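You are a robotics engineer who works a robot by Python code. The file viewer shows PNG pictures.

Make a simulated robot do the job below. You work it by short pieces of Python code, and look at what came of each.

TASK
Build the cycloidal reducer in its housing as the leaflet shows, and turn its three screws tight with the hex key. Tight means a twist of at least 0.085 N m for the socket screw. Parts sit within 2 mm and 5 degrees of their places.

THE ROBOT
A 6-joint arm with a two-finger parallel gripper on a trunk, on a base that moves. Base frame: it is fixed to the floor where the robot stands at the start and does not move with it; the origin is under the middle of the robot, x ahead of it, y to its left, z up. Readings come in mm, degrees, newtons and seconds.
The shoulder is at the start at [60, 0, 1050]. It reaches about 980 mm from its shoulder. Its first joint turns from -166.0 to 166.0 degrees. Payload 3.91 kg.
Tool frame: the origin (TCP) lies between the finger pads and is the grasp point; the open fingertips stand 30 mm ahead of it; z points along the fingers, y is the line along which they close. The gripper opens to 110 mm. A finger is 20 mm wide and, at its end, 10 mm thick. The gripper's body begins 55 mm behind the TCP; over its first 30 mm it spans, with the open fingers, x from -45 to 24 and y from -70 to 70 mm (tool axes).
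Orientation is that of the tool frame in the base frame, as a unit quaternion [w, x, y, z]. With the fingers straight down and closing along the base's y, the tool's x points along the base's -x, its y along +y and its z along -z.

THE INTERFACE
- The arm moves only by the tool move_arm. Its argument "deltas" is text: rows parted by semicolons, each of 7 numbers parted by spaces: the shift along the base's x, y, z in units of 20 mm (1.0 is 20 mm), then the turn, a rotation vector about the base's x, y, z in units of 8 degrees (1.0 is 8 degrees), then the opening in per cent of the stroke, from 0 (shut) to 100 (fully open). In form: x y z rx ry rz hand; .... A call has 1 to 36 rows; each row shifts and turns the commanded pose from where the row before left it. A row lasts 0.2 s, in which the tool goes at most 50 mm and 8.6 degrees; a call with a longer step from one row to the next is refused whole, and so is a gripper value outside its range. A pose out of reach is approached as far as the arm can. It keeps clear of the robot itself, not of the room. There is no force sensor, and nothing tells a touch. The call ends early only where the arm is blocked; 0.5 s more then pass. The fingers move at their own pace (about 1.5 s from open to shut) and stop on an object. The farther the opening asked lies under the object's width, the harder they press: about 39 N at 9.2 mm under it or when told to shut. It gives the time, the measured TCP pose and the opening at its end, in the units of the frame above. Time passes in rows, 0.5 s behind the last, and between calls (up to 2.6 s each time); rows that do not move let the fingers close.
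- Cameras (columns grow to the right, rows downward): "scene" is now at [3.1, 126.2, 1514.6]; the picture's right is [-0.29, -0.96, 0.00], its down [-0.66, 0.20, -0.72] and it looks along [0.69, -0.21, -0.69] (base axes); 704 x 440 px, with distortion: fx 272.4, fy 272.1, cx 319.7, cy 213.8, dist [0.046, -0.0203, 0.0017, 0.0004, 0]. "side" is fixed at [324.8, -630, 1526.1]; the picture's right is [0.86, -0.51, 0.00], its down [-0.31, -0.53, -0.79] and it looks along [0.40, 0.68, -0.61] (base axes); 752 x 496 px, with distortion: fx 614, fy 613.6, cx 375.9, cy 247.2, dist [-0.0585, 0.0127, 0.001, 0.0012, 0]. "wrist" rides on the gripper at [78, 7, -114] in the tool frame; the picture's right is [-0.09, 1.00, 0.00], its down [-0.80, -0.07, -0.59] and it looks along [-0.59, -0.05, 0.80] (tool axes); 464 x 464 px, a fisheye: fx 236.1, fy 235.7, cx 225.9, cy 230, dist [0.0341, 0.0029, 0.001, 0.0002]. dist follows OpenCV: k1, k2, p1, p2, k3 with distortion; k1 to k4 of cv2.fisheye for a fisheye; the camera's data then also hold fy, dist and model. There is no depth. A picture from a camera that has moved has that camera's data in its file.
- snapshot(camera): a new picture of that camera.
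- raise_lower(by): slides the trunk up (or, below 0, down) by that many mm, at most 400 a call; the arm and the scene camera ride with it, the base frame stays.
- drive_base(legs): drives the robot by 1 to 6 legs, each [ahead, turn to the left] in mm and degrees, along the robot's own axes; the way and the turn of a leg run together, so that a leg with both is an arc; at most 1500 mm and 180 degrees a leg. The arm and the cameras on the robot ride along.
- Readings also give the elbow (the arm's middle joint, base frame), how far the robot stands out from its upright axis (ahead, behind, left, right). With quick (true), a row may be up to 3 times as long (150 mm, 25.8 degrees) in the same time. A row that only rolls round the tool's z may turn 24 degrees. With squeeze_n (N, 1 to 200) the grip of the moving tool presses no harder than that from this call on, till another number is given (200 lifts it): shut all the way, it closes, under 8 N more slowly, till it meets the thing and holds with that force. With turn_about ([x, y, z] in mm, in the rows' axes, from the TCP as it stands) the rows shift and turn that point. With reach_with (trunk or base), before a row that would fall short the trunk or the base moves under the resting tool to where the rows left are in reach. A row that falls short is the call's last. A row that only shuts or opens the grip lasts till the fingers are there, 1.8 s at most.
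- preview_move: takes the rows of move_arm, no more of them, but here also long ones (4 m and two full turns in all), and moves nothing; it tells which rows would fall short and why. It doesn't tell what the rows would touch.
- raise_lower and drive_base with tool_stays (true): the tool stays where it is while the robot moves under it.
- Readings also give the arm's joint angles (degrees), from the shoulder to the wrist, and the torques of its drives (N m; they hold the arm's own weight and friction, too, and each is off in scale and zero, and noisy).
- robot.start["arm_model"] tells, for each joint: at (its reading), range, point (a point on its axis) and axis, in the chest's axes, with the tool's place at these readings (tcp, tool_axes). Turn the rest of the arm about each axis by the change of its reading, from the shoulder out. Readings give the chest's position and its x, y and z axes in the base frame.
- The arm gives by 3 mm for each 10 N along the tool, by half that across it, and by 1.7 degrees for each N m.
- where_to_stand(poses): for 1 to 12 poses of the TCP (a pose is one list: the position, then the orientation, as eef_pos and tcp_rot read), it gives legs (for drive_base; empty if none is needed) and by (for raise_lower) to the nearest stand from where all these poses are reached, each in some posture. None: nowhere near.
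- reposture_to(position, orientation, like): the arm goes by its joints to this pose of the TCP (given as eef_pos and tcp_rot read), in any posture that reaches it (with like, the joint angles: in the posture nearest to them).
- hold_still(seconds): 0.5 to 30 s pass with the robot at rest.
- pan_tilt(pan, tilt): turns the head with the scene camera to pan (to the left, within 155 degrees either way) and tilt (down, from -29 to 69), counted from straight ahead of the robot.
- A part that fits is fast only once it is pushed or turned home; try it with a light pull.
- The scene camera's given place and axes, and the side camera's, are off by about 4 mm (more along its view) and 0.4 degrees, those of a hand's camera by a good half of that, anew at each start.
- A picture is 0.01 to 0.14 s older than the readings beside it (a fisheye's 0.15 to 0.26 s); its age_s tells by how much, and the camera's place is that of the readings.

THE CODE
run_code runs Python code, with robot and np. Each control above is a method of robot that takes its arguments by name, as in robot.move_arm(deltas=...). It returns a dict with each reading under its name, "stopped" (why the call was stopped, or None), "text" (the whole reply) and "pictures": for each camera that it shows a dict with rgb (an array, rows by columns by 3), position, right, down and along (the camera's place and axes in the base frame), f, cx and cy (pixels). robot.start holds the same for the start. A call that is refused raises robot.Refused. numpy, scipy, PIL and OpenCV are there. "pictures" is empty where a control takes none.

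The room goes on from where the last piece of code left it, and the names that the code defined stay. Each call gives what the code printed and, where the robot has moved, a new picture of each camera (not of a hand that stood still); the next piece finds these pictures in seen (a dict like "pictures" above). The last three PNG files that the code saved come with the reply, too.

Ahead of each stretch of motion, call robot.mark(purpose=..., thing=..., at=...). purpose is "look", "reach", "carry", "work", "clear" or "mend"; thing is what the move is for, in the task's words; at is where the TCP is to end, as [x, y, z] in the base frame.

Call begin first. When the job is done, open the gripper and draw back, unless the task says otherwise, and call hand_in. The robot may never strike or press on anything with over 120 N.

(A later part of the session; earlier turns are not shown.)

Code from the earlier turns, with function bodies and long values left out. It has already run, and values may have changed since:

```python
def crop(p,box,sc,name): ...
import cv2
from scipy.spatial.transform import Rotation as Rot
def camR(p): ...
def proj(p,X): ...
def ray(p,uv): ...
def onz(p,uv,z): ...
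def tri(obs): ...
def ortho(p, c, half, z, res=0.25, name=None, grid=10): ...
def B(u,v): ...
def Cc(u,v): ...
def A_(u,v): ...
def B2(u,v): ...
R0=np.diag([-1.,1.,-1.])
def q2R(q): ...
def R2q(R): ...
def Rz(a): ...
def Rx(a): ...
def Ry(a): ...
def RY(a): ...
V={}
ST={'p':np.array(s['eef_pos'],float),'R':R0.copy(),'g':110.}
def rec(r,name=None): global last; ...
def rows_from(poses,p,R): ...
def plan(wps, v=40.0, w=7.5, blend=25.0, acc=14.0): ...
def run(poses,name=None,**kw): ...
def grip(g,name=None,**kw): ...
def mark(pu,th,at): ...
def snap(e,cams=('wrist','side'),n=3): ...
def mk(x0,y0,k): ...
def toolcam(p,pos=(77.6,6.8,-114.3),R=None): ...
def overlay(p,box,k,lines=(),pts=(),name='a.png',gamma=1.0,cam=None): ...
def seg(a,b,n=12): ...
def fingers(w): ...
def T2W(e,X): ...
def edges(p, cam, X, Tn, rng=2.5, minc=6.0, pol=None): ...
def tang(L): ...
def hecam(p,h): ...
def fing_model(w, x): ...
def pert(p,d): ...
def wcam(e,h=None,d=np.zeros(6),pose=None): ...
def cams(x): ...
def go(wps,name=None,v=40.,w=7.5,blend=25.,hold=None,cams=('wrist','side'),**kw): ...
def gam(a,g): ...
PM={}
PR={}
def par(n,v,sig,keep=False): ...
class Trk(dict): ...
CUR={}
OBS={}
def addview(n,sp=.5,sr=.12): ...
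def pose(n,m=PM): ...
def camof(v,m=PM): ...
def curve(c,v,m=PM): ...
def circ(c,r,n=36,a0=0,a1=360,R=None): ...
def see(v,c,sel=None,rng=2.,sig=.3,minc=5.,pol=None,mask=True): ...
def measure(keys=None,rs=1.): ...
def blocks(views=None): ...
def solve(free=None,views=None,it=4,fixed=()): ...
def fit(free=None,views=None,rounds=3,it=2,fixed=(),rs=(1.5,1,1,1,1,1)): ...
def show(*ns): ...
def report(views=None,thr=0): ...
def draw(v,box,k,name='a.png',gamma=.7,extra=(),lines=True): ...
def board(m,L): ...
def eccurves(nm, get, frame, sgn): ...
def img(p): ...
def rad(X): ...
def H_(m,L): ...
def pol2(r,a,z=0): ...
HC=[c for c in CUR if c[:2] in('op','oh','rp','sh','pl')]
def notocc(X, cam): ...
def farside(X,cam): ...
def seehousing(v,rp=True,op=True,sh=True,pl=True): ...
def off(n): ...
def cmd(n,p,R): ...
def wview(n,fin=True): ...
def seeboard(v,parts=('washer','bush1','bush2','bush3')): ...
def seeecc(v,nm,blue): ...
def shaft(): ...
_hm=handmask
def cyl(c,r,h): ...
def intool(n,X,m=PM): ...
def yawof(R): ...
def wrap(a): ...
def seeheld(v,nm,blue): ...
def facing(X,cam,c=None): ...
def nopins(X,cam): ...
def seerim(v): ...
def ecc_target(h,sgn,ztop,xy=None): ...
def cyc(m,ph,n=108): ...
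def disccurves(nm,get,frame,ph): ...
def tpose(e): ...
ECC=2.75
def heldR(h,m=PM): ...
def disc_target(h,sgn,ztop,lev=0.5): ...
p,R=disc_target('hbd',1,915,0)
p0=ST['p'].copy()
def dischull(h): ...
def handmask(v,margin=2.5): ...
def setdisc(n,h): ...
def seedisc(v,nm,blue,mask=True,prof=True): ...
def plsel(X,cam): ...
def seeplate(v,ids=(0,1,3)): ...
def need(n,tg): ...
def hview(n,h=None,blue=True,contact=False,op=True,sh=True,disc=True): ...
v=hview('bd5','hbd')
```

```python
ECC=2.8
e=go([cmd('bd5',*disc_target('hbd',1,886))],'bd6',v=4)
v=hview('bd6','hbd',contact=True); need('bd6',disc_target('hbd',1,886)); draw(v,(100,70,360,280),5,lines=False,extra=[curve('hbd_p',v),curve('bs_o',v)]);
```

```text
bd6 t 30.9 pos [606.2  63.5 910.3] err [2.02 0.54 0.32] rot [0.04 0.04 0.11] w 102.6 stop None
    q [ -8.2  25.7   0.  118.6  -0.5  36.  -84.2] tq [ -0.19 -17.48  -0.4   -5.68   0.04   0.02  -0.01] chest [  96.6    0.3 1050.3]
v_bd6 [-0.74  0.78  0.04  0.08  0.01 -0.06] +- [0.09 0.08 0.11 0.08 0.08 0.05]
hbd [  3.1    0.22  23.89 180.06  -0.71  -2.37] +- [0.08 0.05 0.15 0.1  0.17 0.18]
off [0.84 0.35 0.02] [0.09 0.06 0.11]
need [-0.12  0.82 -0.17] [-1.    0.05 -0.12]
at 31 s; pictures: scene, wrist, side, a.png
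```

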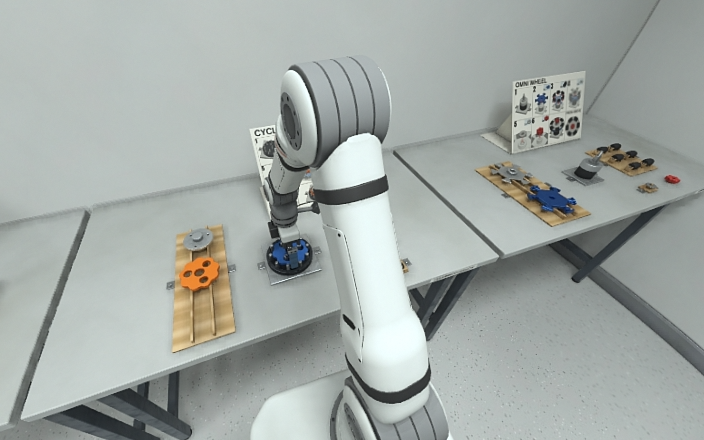

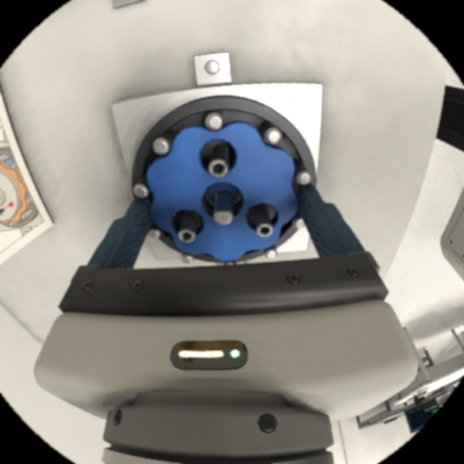

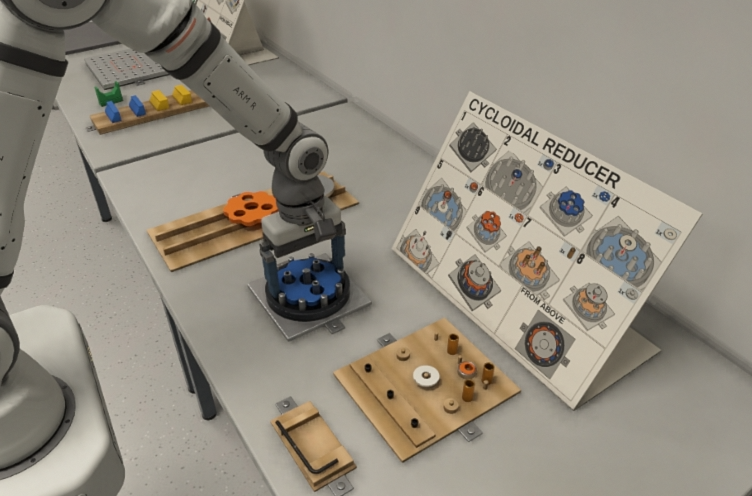

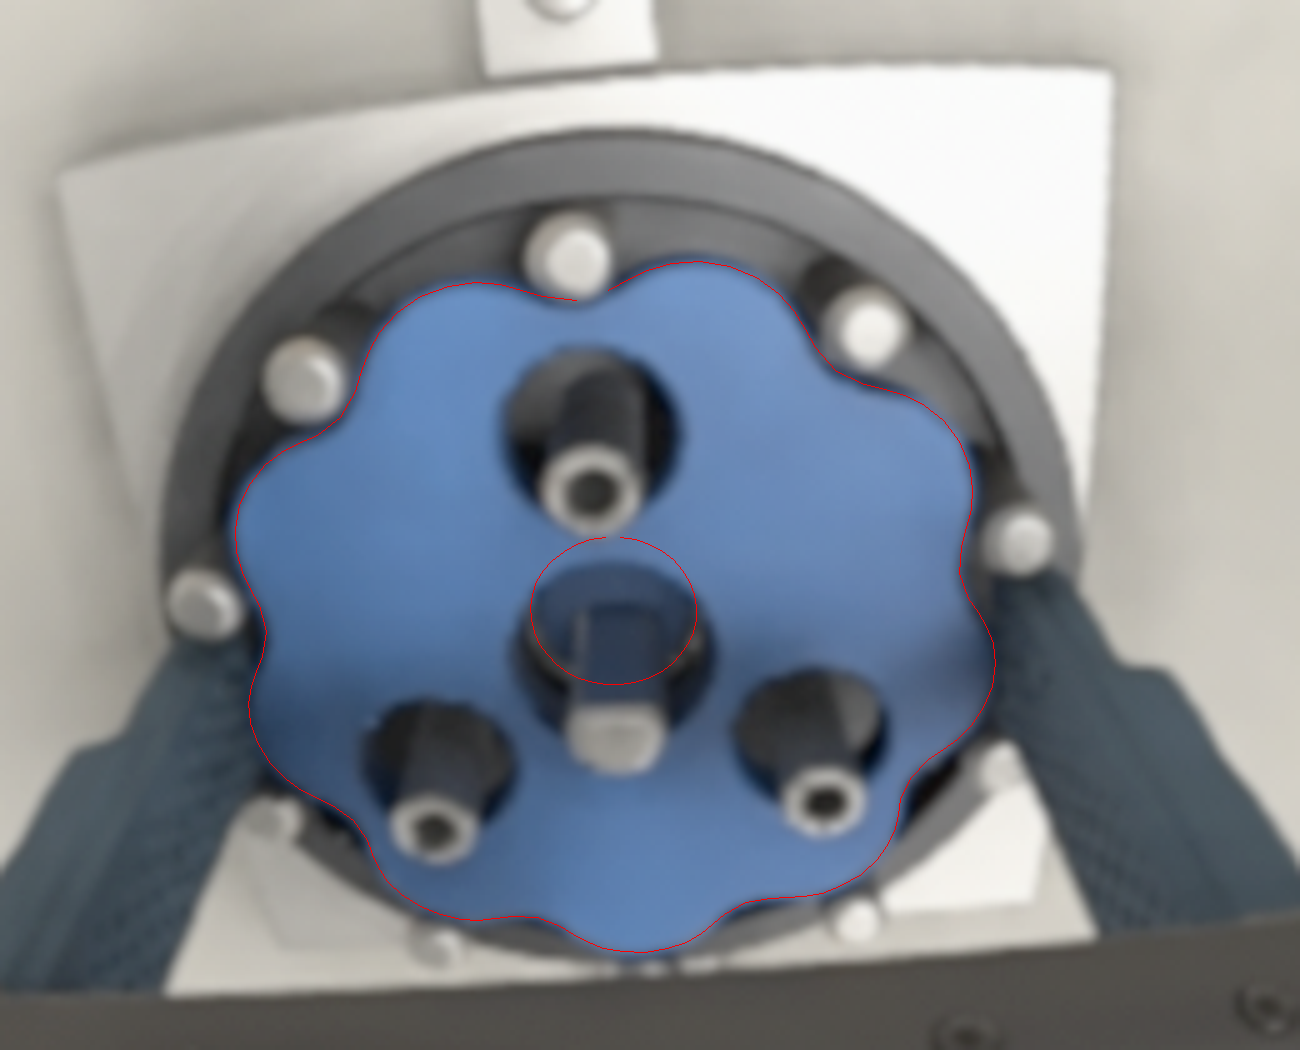

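```python
p=ST['p'].copy(); p[2]=901.9-off('bd6')[0][2]
e=go([(p,)],'bd7',v=3)
v=hview('bd7','hbd',contact=True); print(pose('bd7')[0]); draw(v,(100,70,360,280),5,lines=False,extra=[curve('hbd_p',v),curve('bs_o',v)]);
draw(('bd7','side'),(250,230,370,335),10,'c.png',lines=False);
```

```text
bd7 t 32.0 pos [603.6  63.4 904.5] err [-0.58  0.44  2.62] rot [-0.03 -0.2   0.11] w 102.6 stop None
    q [ -8.2  26.3   0.  119.   -0.4  34.7 -84.3] tq [ -0.07 -15.07  -0.23  -5.09   0.01  -0.08   0.05] chest [  96.1    0.2 1050.4]
v_bd7 [ 0.2   0.74 -0.94  0.04 -0.01 -0.02] +- [0.1  0.08 0.12 0.09 0.09 0.05]
hbd [  3.07   0.23  23.83 179.86  -0.73  -2.28] +- [0.09 0.05 0.16 0.11 0.19 0.19]
off [-0.03  0.32  1.72] [ 0.1  -0.23  0.18]
[604.15  63.28 903.61]
at 32 s; pictures: scene, wrist, side, a.png, c.png
```

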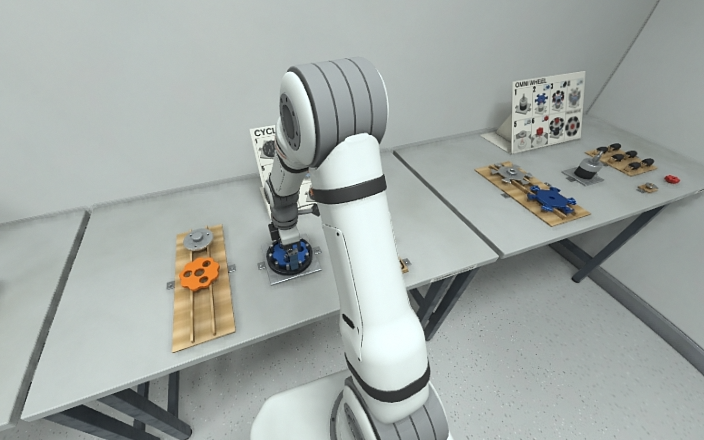

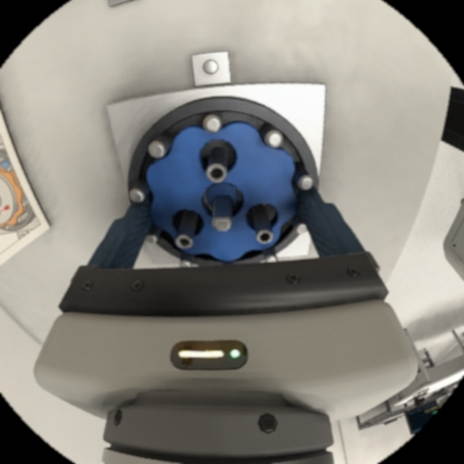

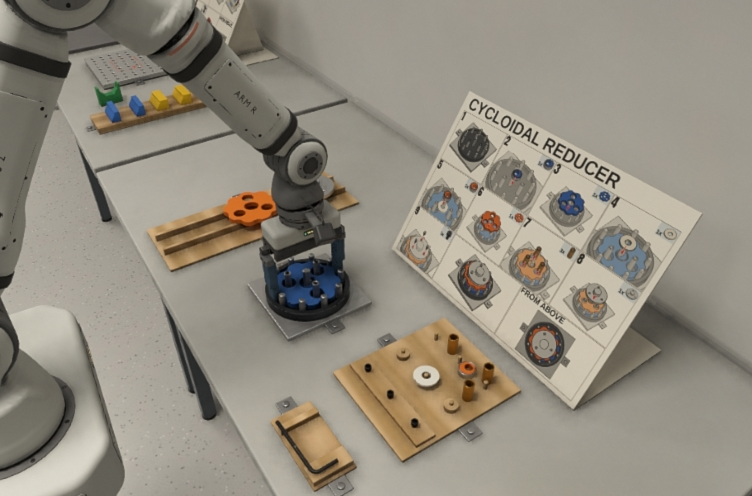

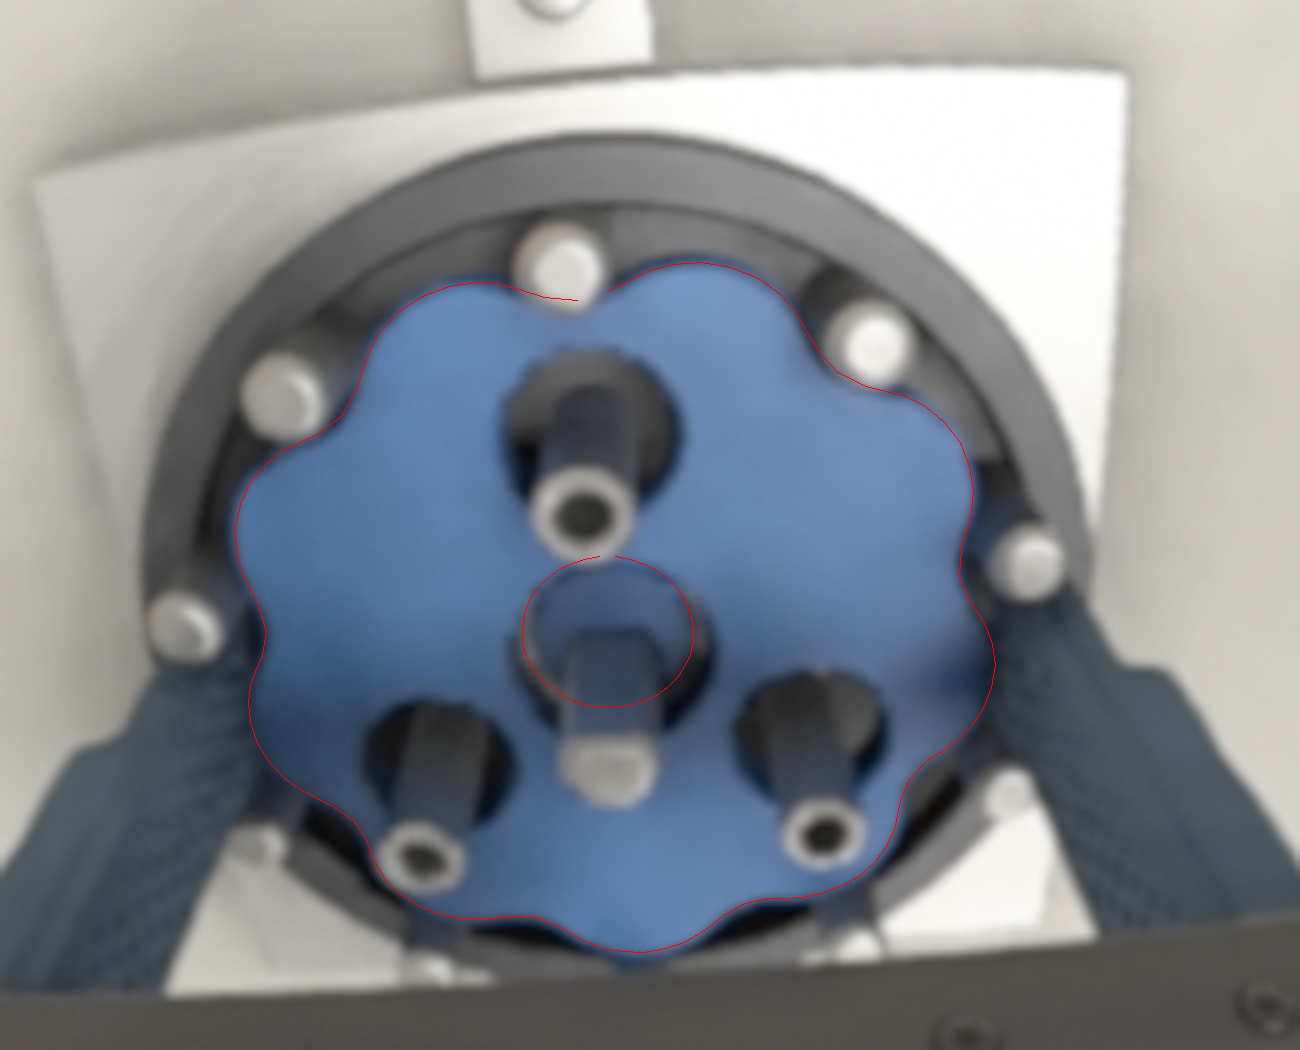

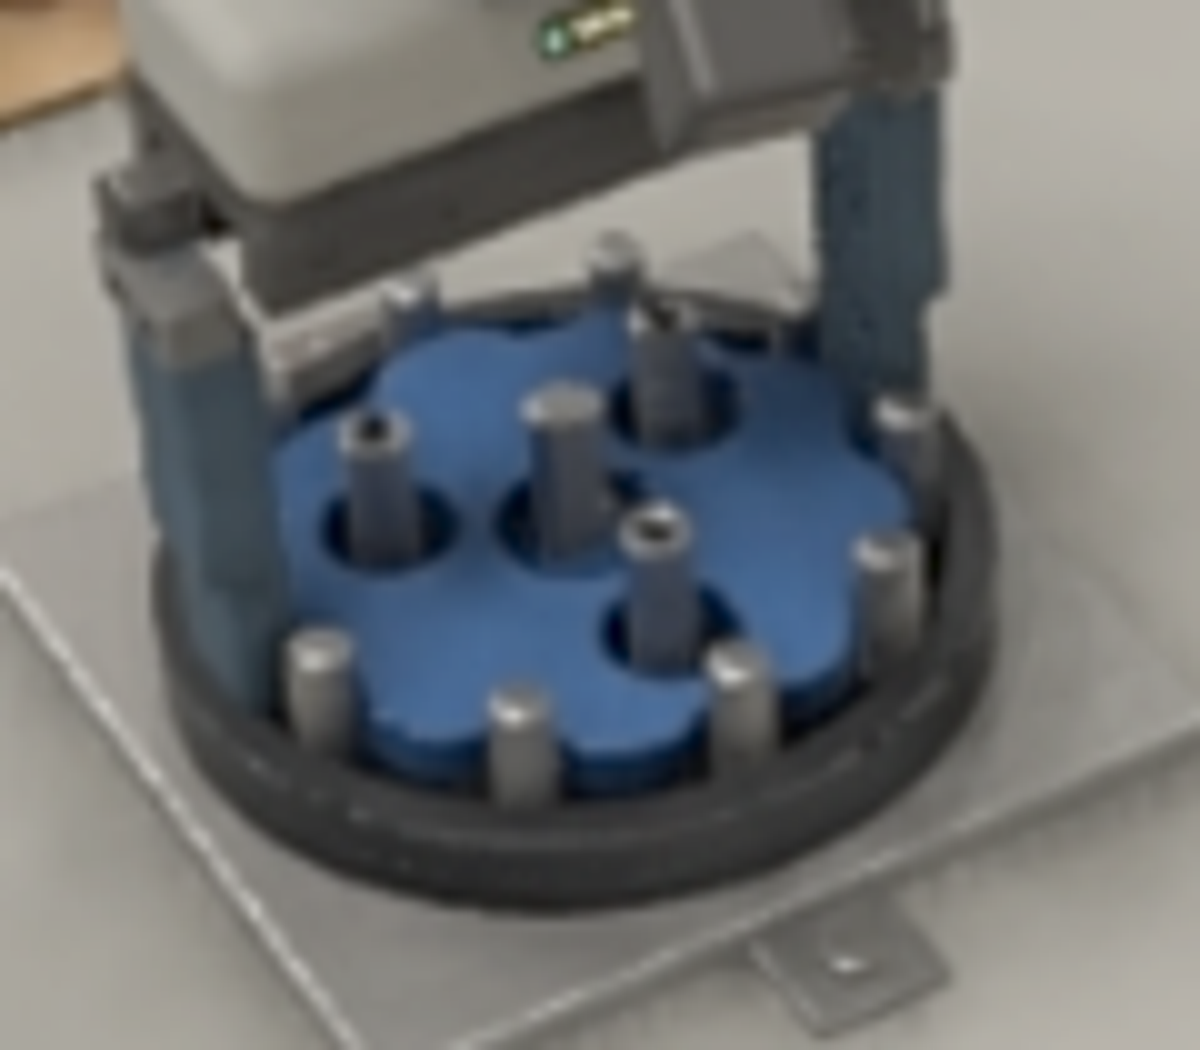

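```python
mark('clear','blue disc',ST['p']+[0,0,45])
p=ST['p']+[0,0,1.9]
e=run([(p,ST['R'],0.),(p,ST['R'],110.),(p,ST['R'],110.),(p,ST['R'],110.)],'bd8'); e['pics']={}; snap(e)
v=hview('bd8')
par('bdp',np.r_[H_(PM,(2.8,0,-23.5)),PM['hs'][3],0,0],[2,2,5,3,4,4])
def WR(h,m=PM): return Rot.from_rotvec([m[h][4],m[h][5],0],degrees=True).as_matrix()@Rz(m[h][3])
disccurves('bdp',lambda m:(m['bdp'][:3],WR('bdp',m)),'w',0)
def pinmask(v,extra=0):
    cam=camof(v); H,W=cam['rgb'].shape[:2]; M=np.zeros((H,W),np.uint8)
    for c,r,z0,z1 in [(pol2(55.2,36*i),5,-30,-8) for i in range(10)]+[(pol2(30,120*i),5.6+extra,-30,0) for i in range(3)]+[((0,0,0),5.6,-30,4)]:
        g=H_(PM,np.vstack([circ(np.array(c)+[0,0,z],r) for z in (ZLOW,z1)])); cv2.fillConvexPoly(M,cv2.convexHull(proj(cam,g).round().astype(np.int32)),255)
    return cv2.dilate(M,np.ones((3,3),np.uint8))>0
def addmask(v,pref,M):
    for (vv,c),o in OBS.items():
        if vv==v and c.startswith(pref):
            def sel(X,cam,old=o['sel']):
                uv=proj(cam,X).round().astype(int); ok=~M[np.clip(uv[:,1],0,M.shape[0]-1),np.clip(uv[:,0],0,M.shape[1]-1)]
                return ok if old is None else ok&(old(X,cam) if callable(old) else old)
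            o['sel']=sel
ZLOW=-23
seedisc(v,'bdp',1); addmask(v,'bdp',pinmask(v))
fit(free=['bdp'],views=['bd8'],rounds=4,rs=(2,1.5,1,1)); show('bdp'); print((PM['bdp'][:3]-PM['hs'][:3])@Rz(PM['hs'][3]))
draw(v,(100,70,360,280),5); draw(('bd8','side'),(250,230,370,335),10,'c.png',lines=False,extra=[curve('bdp_p',v)]);
```

```text
bd8 t 33.1 pos [603.7  63.4 904.5] err [-0.48  0.44  0.72] rot [-0.03 -0.2   0.11] w 110.0 stop None
    q [ -8.2  26.2   0.  119.1  -0.4  34.7 -84.3] tq [  0.01 -16.8   -0.16  -5.45   0.     0.13   0.01] chest [  96.5    0.3 1050.3]
v_bd8 [ 0.34  0.57 -0.81  0.06  0.02 -0.07] +- [0.04 0.06 0.08 0.07 0.06 0.04]
off [ 0.25  0.29 -0.3 ] [ 0.12 -0.2   0.13]
bdp [604.51  59.92 874.03 -87.37   0.07  -0.42] +- [0.05 0.1  0.18 0.11 0.21 0.24]
[  3.4   -0.21 -23.54]
at 33 s; pictures: scene, wrist, side, a.png, c.png
```

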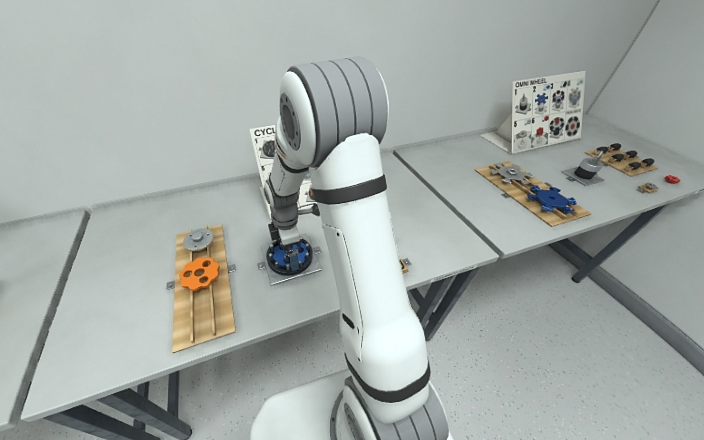

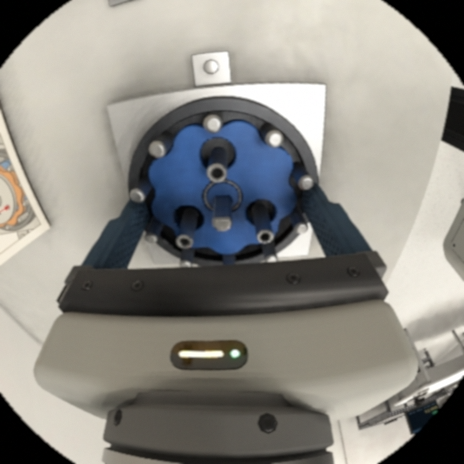

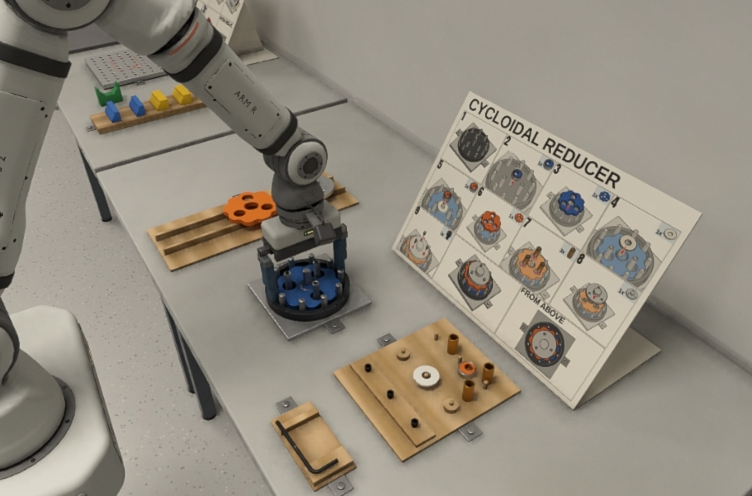

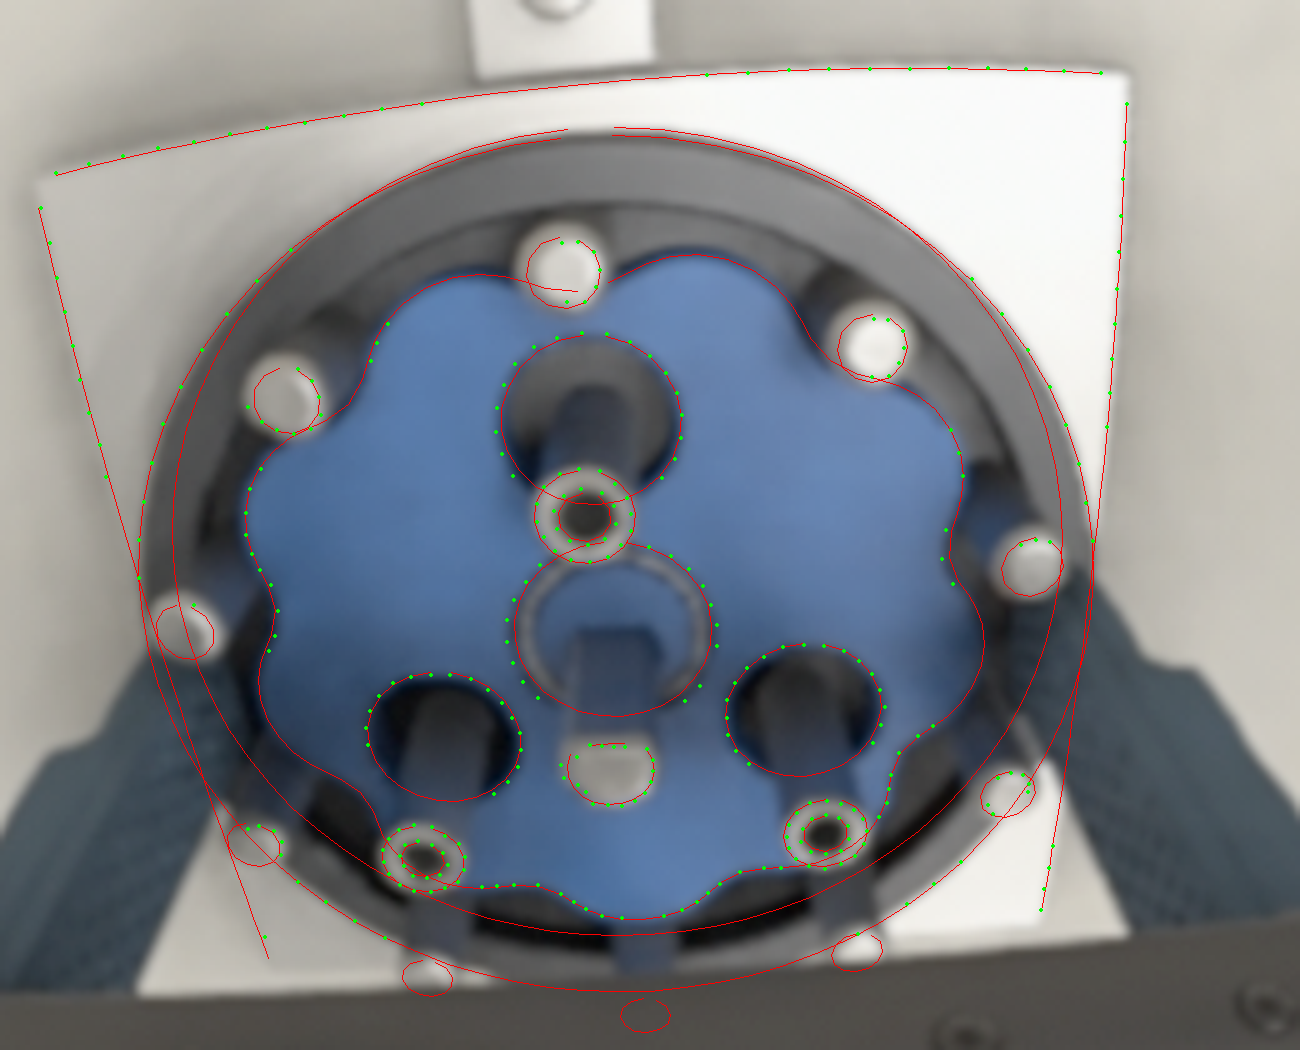

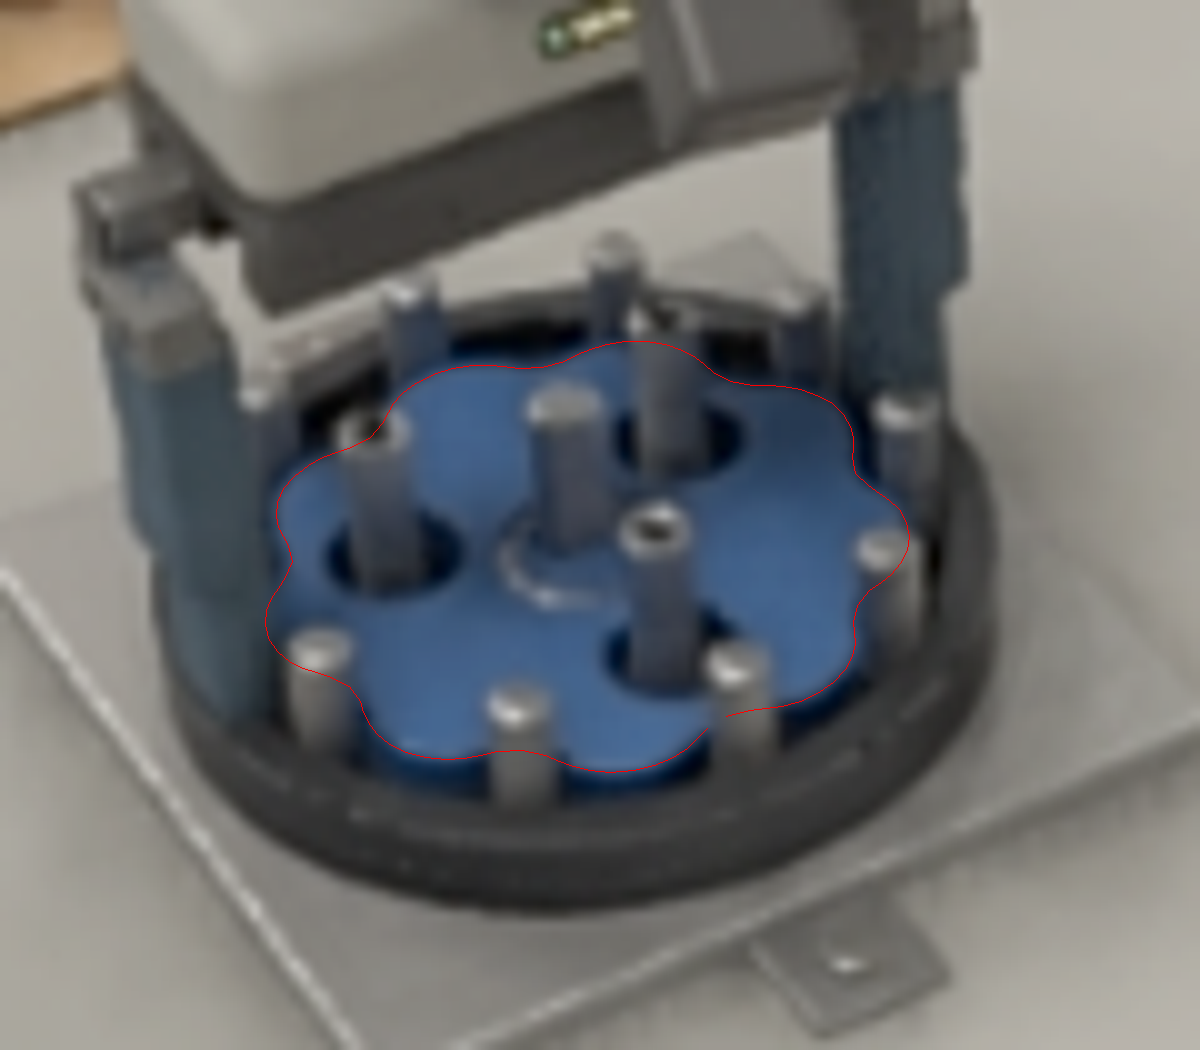

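```python
ECC=3.0
YH=PM['hs'][3]+180
wp=PM['washer']+pol2(3,YH-180)
mark('reach','white washer',(*wp[:2],893))
p0=ST['p'].copy()
e=go([(p0+[0,0,42],None,110,22),(p0+[10,-50,56],RY(YH),46),(np.r_[wp[:2],950],),(np.r_[wp[:2],912],None,None,20)],'wa1',blend=22)
wview('wa1'); v=('wa1','wrist'); seeboard(v); seeecc(v,'oecc',0)
fit(free=['v_wa1'],views=['wa1']); print(off('wa1'))
draw(v,(60,50,380,270),4);
```

```text
wa1 t 35.8 pos [ 667.1 -185.5  913.3] err [0.85 2.23 1.3 ] rot [0.08 0.24 0.05] w 45.8 stop None
    q [  20.1   34.7    0.   101.2    0.1   44.2 -113. ] tq [ -0.36 -21.07  -0.14  -6.23  -0.06  -0.08   0.08] chest [  96.5    0.4 1050.4]
(array([0.63, 0.57, 0.31]), array([0.16, 0.07, 0.08]))
at 36 s; pictures: scene, wrist, side, a.png
```

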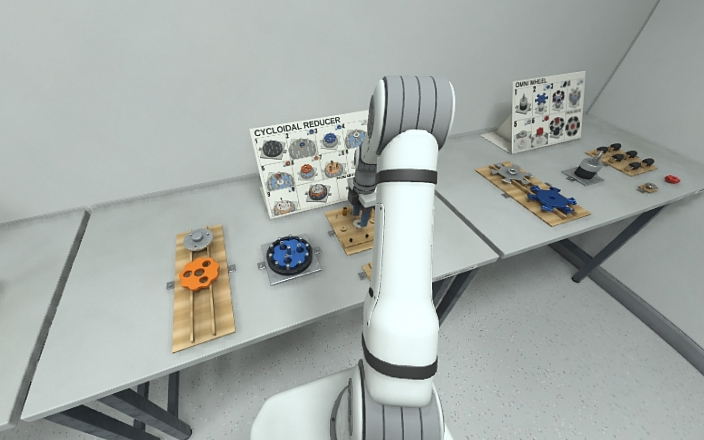

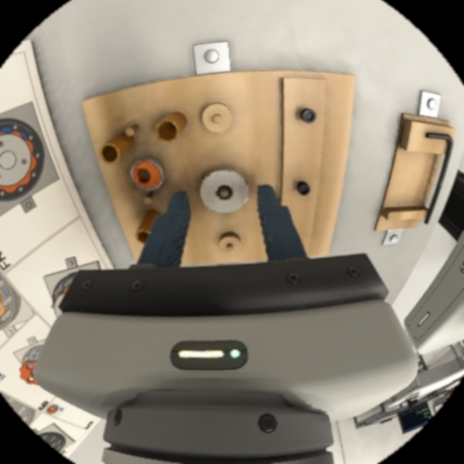

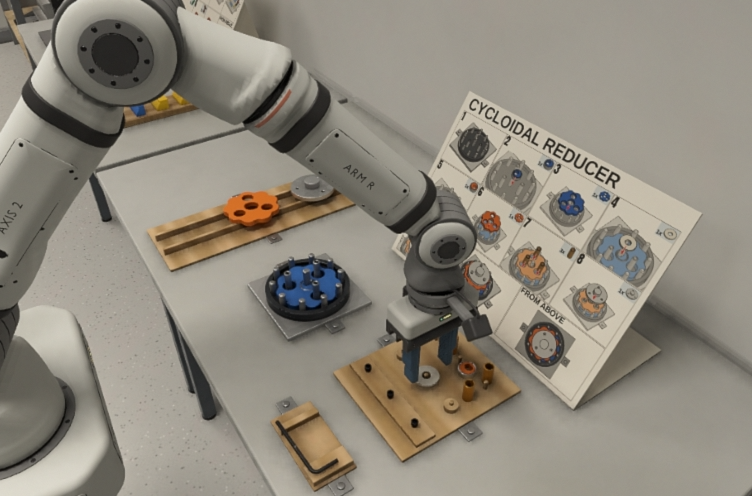

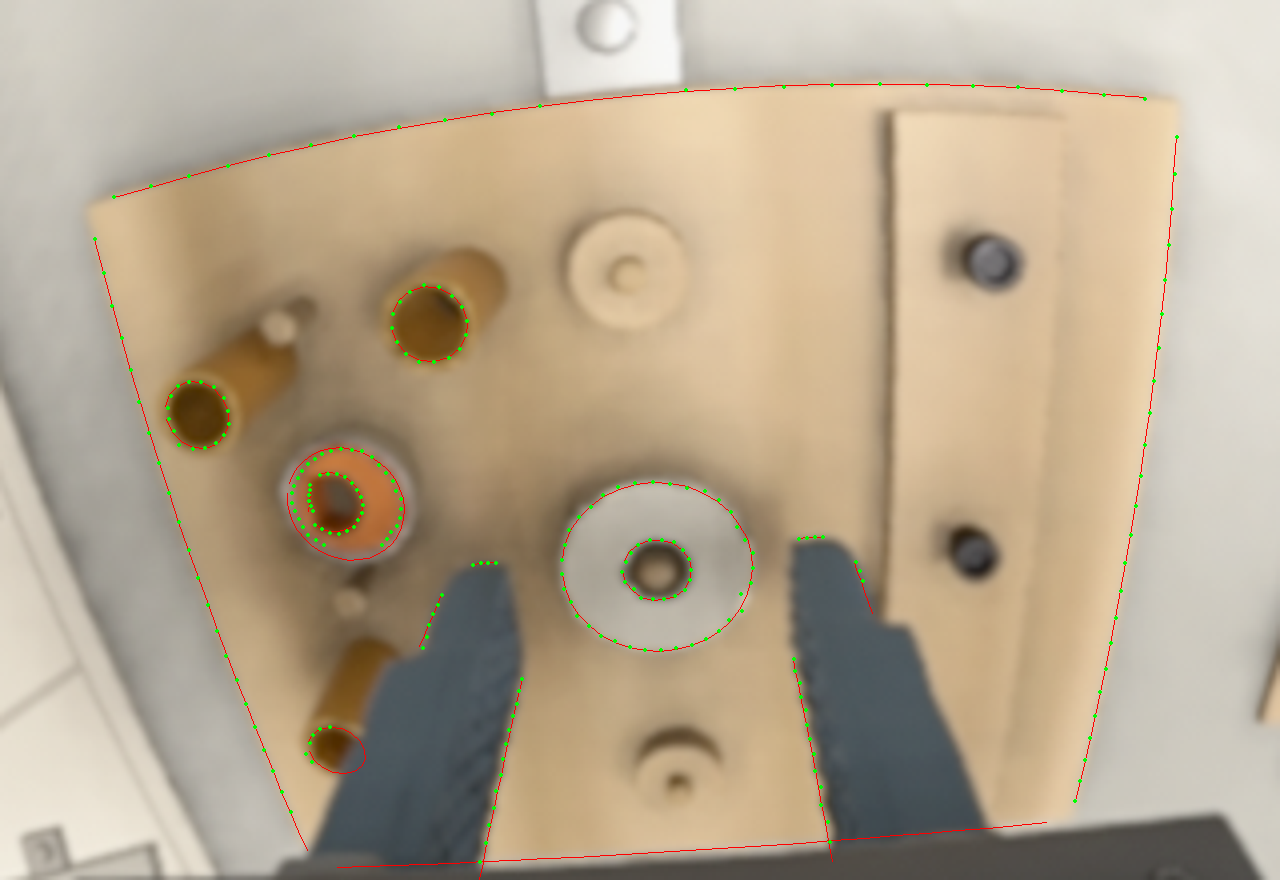

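```python
p,R=cmd('wa1',np.r_[wp[:2],866.3+30-3.8],RY(YH))
ps=plan([(p,R)],v=10); ps+=[ps[-1],(p,R,0.)]
e=run(ps,'wa2',squeeze_n=20); e['pics']={}; snap(e)
wview('wa2'); v=('wa2','wrist'); seeboard(v,('bush2','bush3')); seeecc(v,'oecc',0)
fit(free=['v_wa2'],views=['wa2']); print(off('wa2'))
par('hw',np.r_[intool('wa2',PM['washer']),0,0,0],[2,2,.3,1e-3,2,2]); print(PM['hw'])
CUR['hw_o']=(lambda m,e:circ((0,0,0),m['wr'][0])@heldR('hw',m).T+m['hw'][:3],'t'); CUR['hw_i']=(lambda m,e:circ((0,0,0),m['wr'][1],18)@heldR('hw',m).T+m['hw'][:3],'t')
see(v,'hw_o',pol=(.2,.3,.5),mask=False,sel=lambda X,cam:(X-X.mean(0))@(cam['position']-X.mean(0))<0); see(v,'hw_i',pol=(-.33,-.33,-.33),mask=False)
fit(free=['hw'],views=['wa2']); show('hw')
draw(v,(165,150,285,260),10); draw(('wa2','side'),(390,330,470,405),13,'c.png',lines=False);
```

```text
wa2 t 37.8 pos [ 665.1 -185.4  892.1] err [-0.52  2.89 -0.09] rot [0.23 0.32 0.13] w 34.8 stop None
    q [  20.1   36.6    0.   101.8    0.1   41.8 -113. ] tq [ -0.19 -20.17  -0.37  -6.63  -0.1    0.05   0.09] chest [  96.5    0.3 1050.4]
(array([ 0.17,  1.39, -0.59]), array([0.27, 0.13, 0.18]))
[-2.1  -0.45 25.12  0.    0.    0.  ]
hw [-2.12  0.03 24.96  0.   -0.62  0.87] +- [0.18 0.07 0.28 0.   0.78 0.59]
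at 38 s; pictures: scene, wrist, side, a.png, c.png
```

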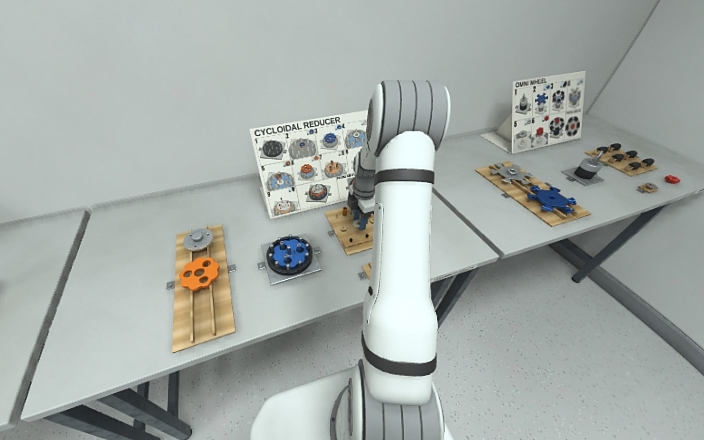

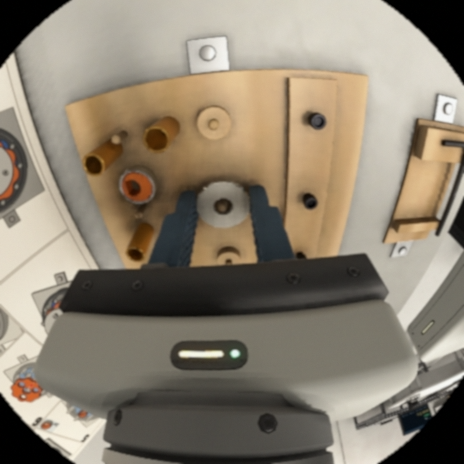

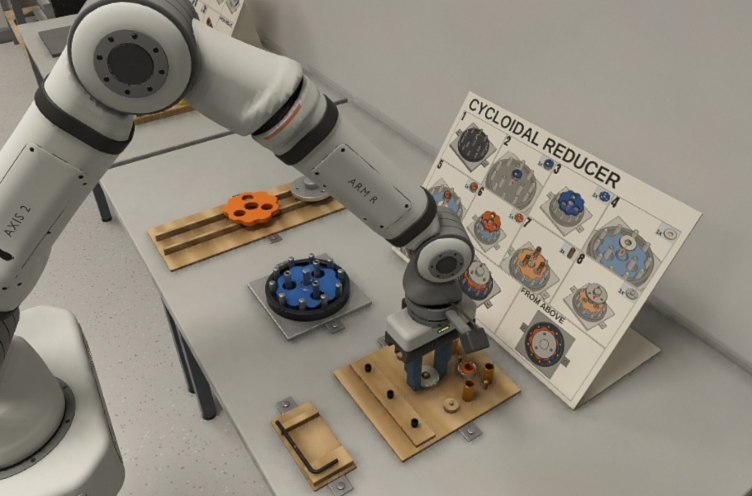

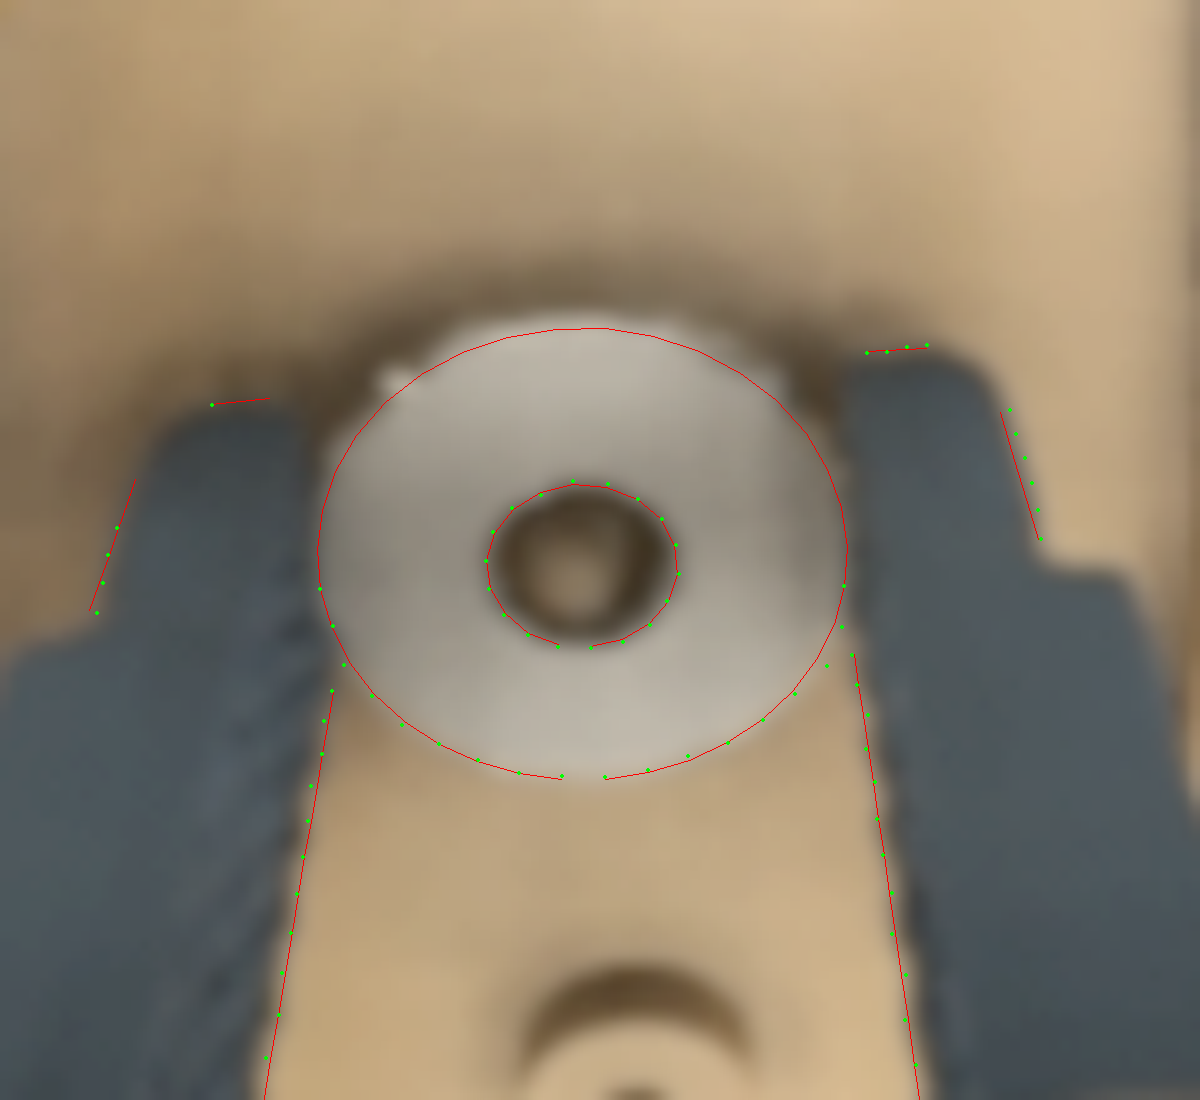

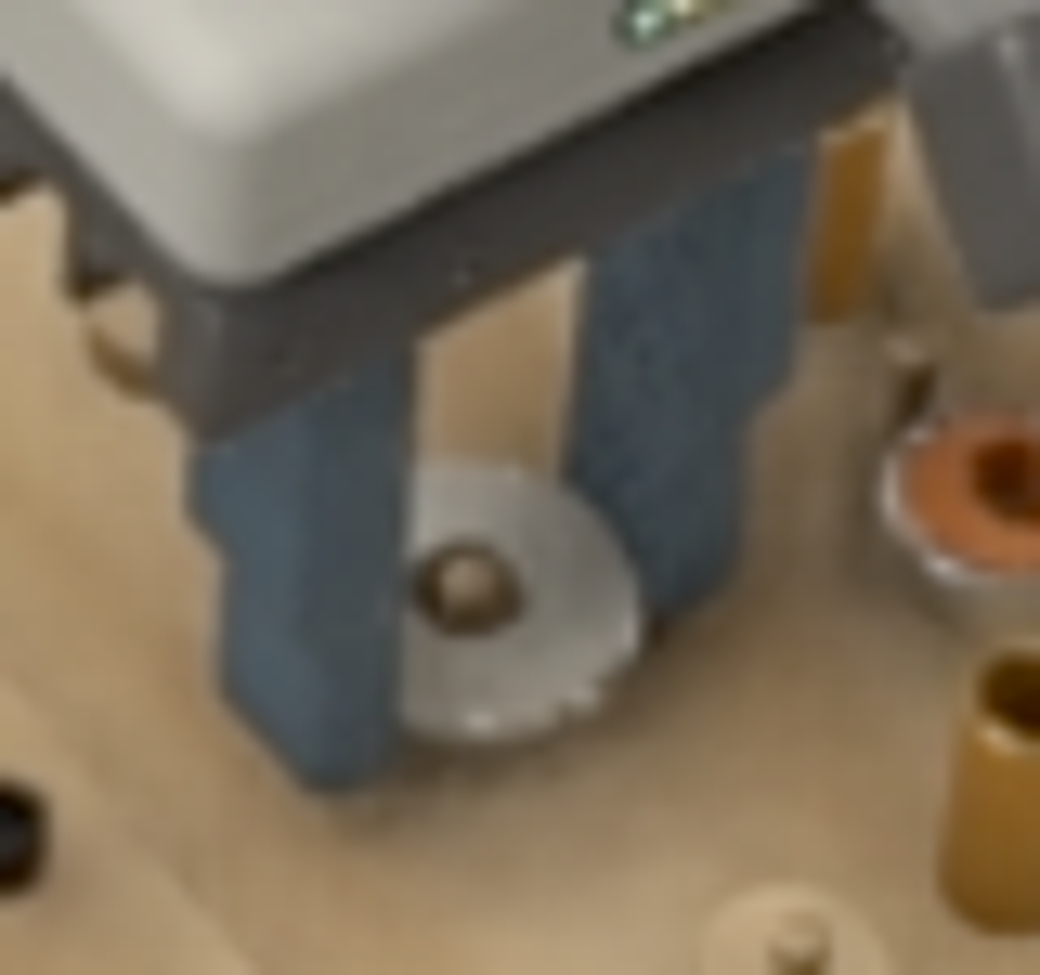

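```python
def round_target(h,xy,ztop,yaw):
    R=RY(yaw); return np.r_[xy[:2],ztop]-R@PM[h][:3],R
p,R=round_target('hw',shaft(),908,YH); p=p-[.5,.4,-.4]
mark('carry','white washer',(*p[:2],905))
p0=ST['p'].copy()
e=go([(p0+[0,0,22],None,None,14),(p0+[-8,25,62],),(p+[3,-14,24],R),(p,R,None,12)],'wa3',blend=30)
def wsee(n,contact=False):
    V[n]['held']=[cyl(PM['hw'][:3],18,2)]; v=(n,'wrist')
    hview(n,contact=contact,sh=False)
    see(v,'hw_o',pol=(.5,.3,.2),mask=False,sel=lambda X,cam:(X-X.mean(0))@(cam['position']-X.mean(0))<0); see(v,'hw_i',pol=(-.5,-.3,-.2),mask=False)
    fit(free=['hw'],views=[n]); show('hw'); return v
v=wsee('wa3'); need('wa3',round_target('hw',shaft(),908,YH)); draw(v,(120,70,330,270),6,extra=[curve('sh',v)]);
```

```text
wa3 t 40.5 pos [603.7  61.7 932.6] err [-0.48  0.89 -0.76] rot [0.   0.   0.05] w 34.8 stop None
    q [ -7.8  23.    0.  118.4   0.   38.6 -85. ] tq [  0.57 -16.95  -0.15  -6.11   0.08   0.03   0.01] chest [  96.4    0.3 1050.4]
v_wa3 [ 0.08  0.54 -0.69 -0.01  0.03 -0.09] +- [0.09 0.09 0.12 0.08 0.07 0.05]
off [ 0.07  0.55 -0.89] [ 0.   -0.06  0.04]
hw [-2.1   0.1  25.09 -0.   -0.35 -0.32] +- [0.19 0.07 0.28 0.   0.79 0.63]
need [ 0.51 -0.13  0.62] [-0.    0.06 -0.04]
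at 41 s; pictures: scene, wrist, side, a.png
```

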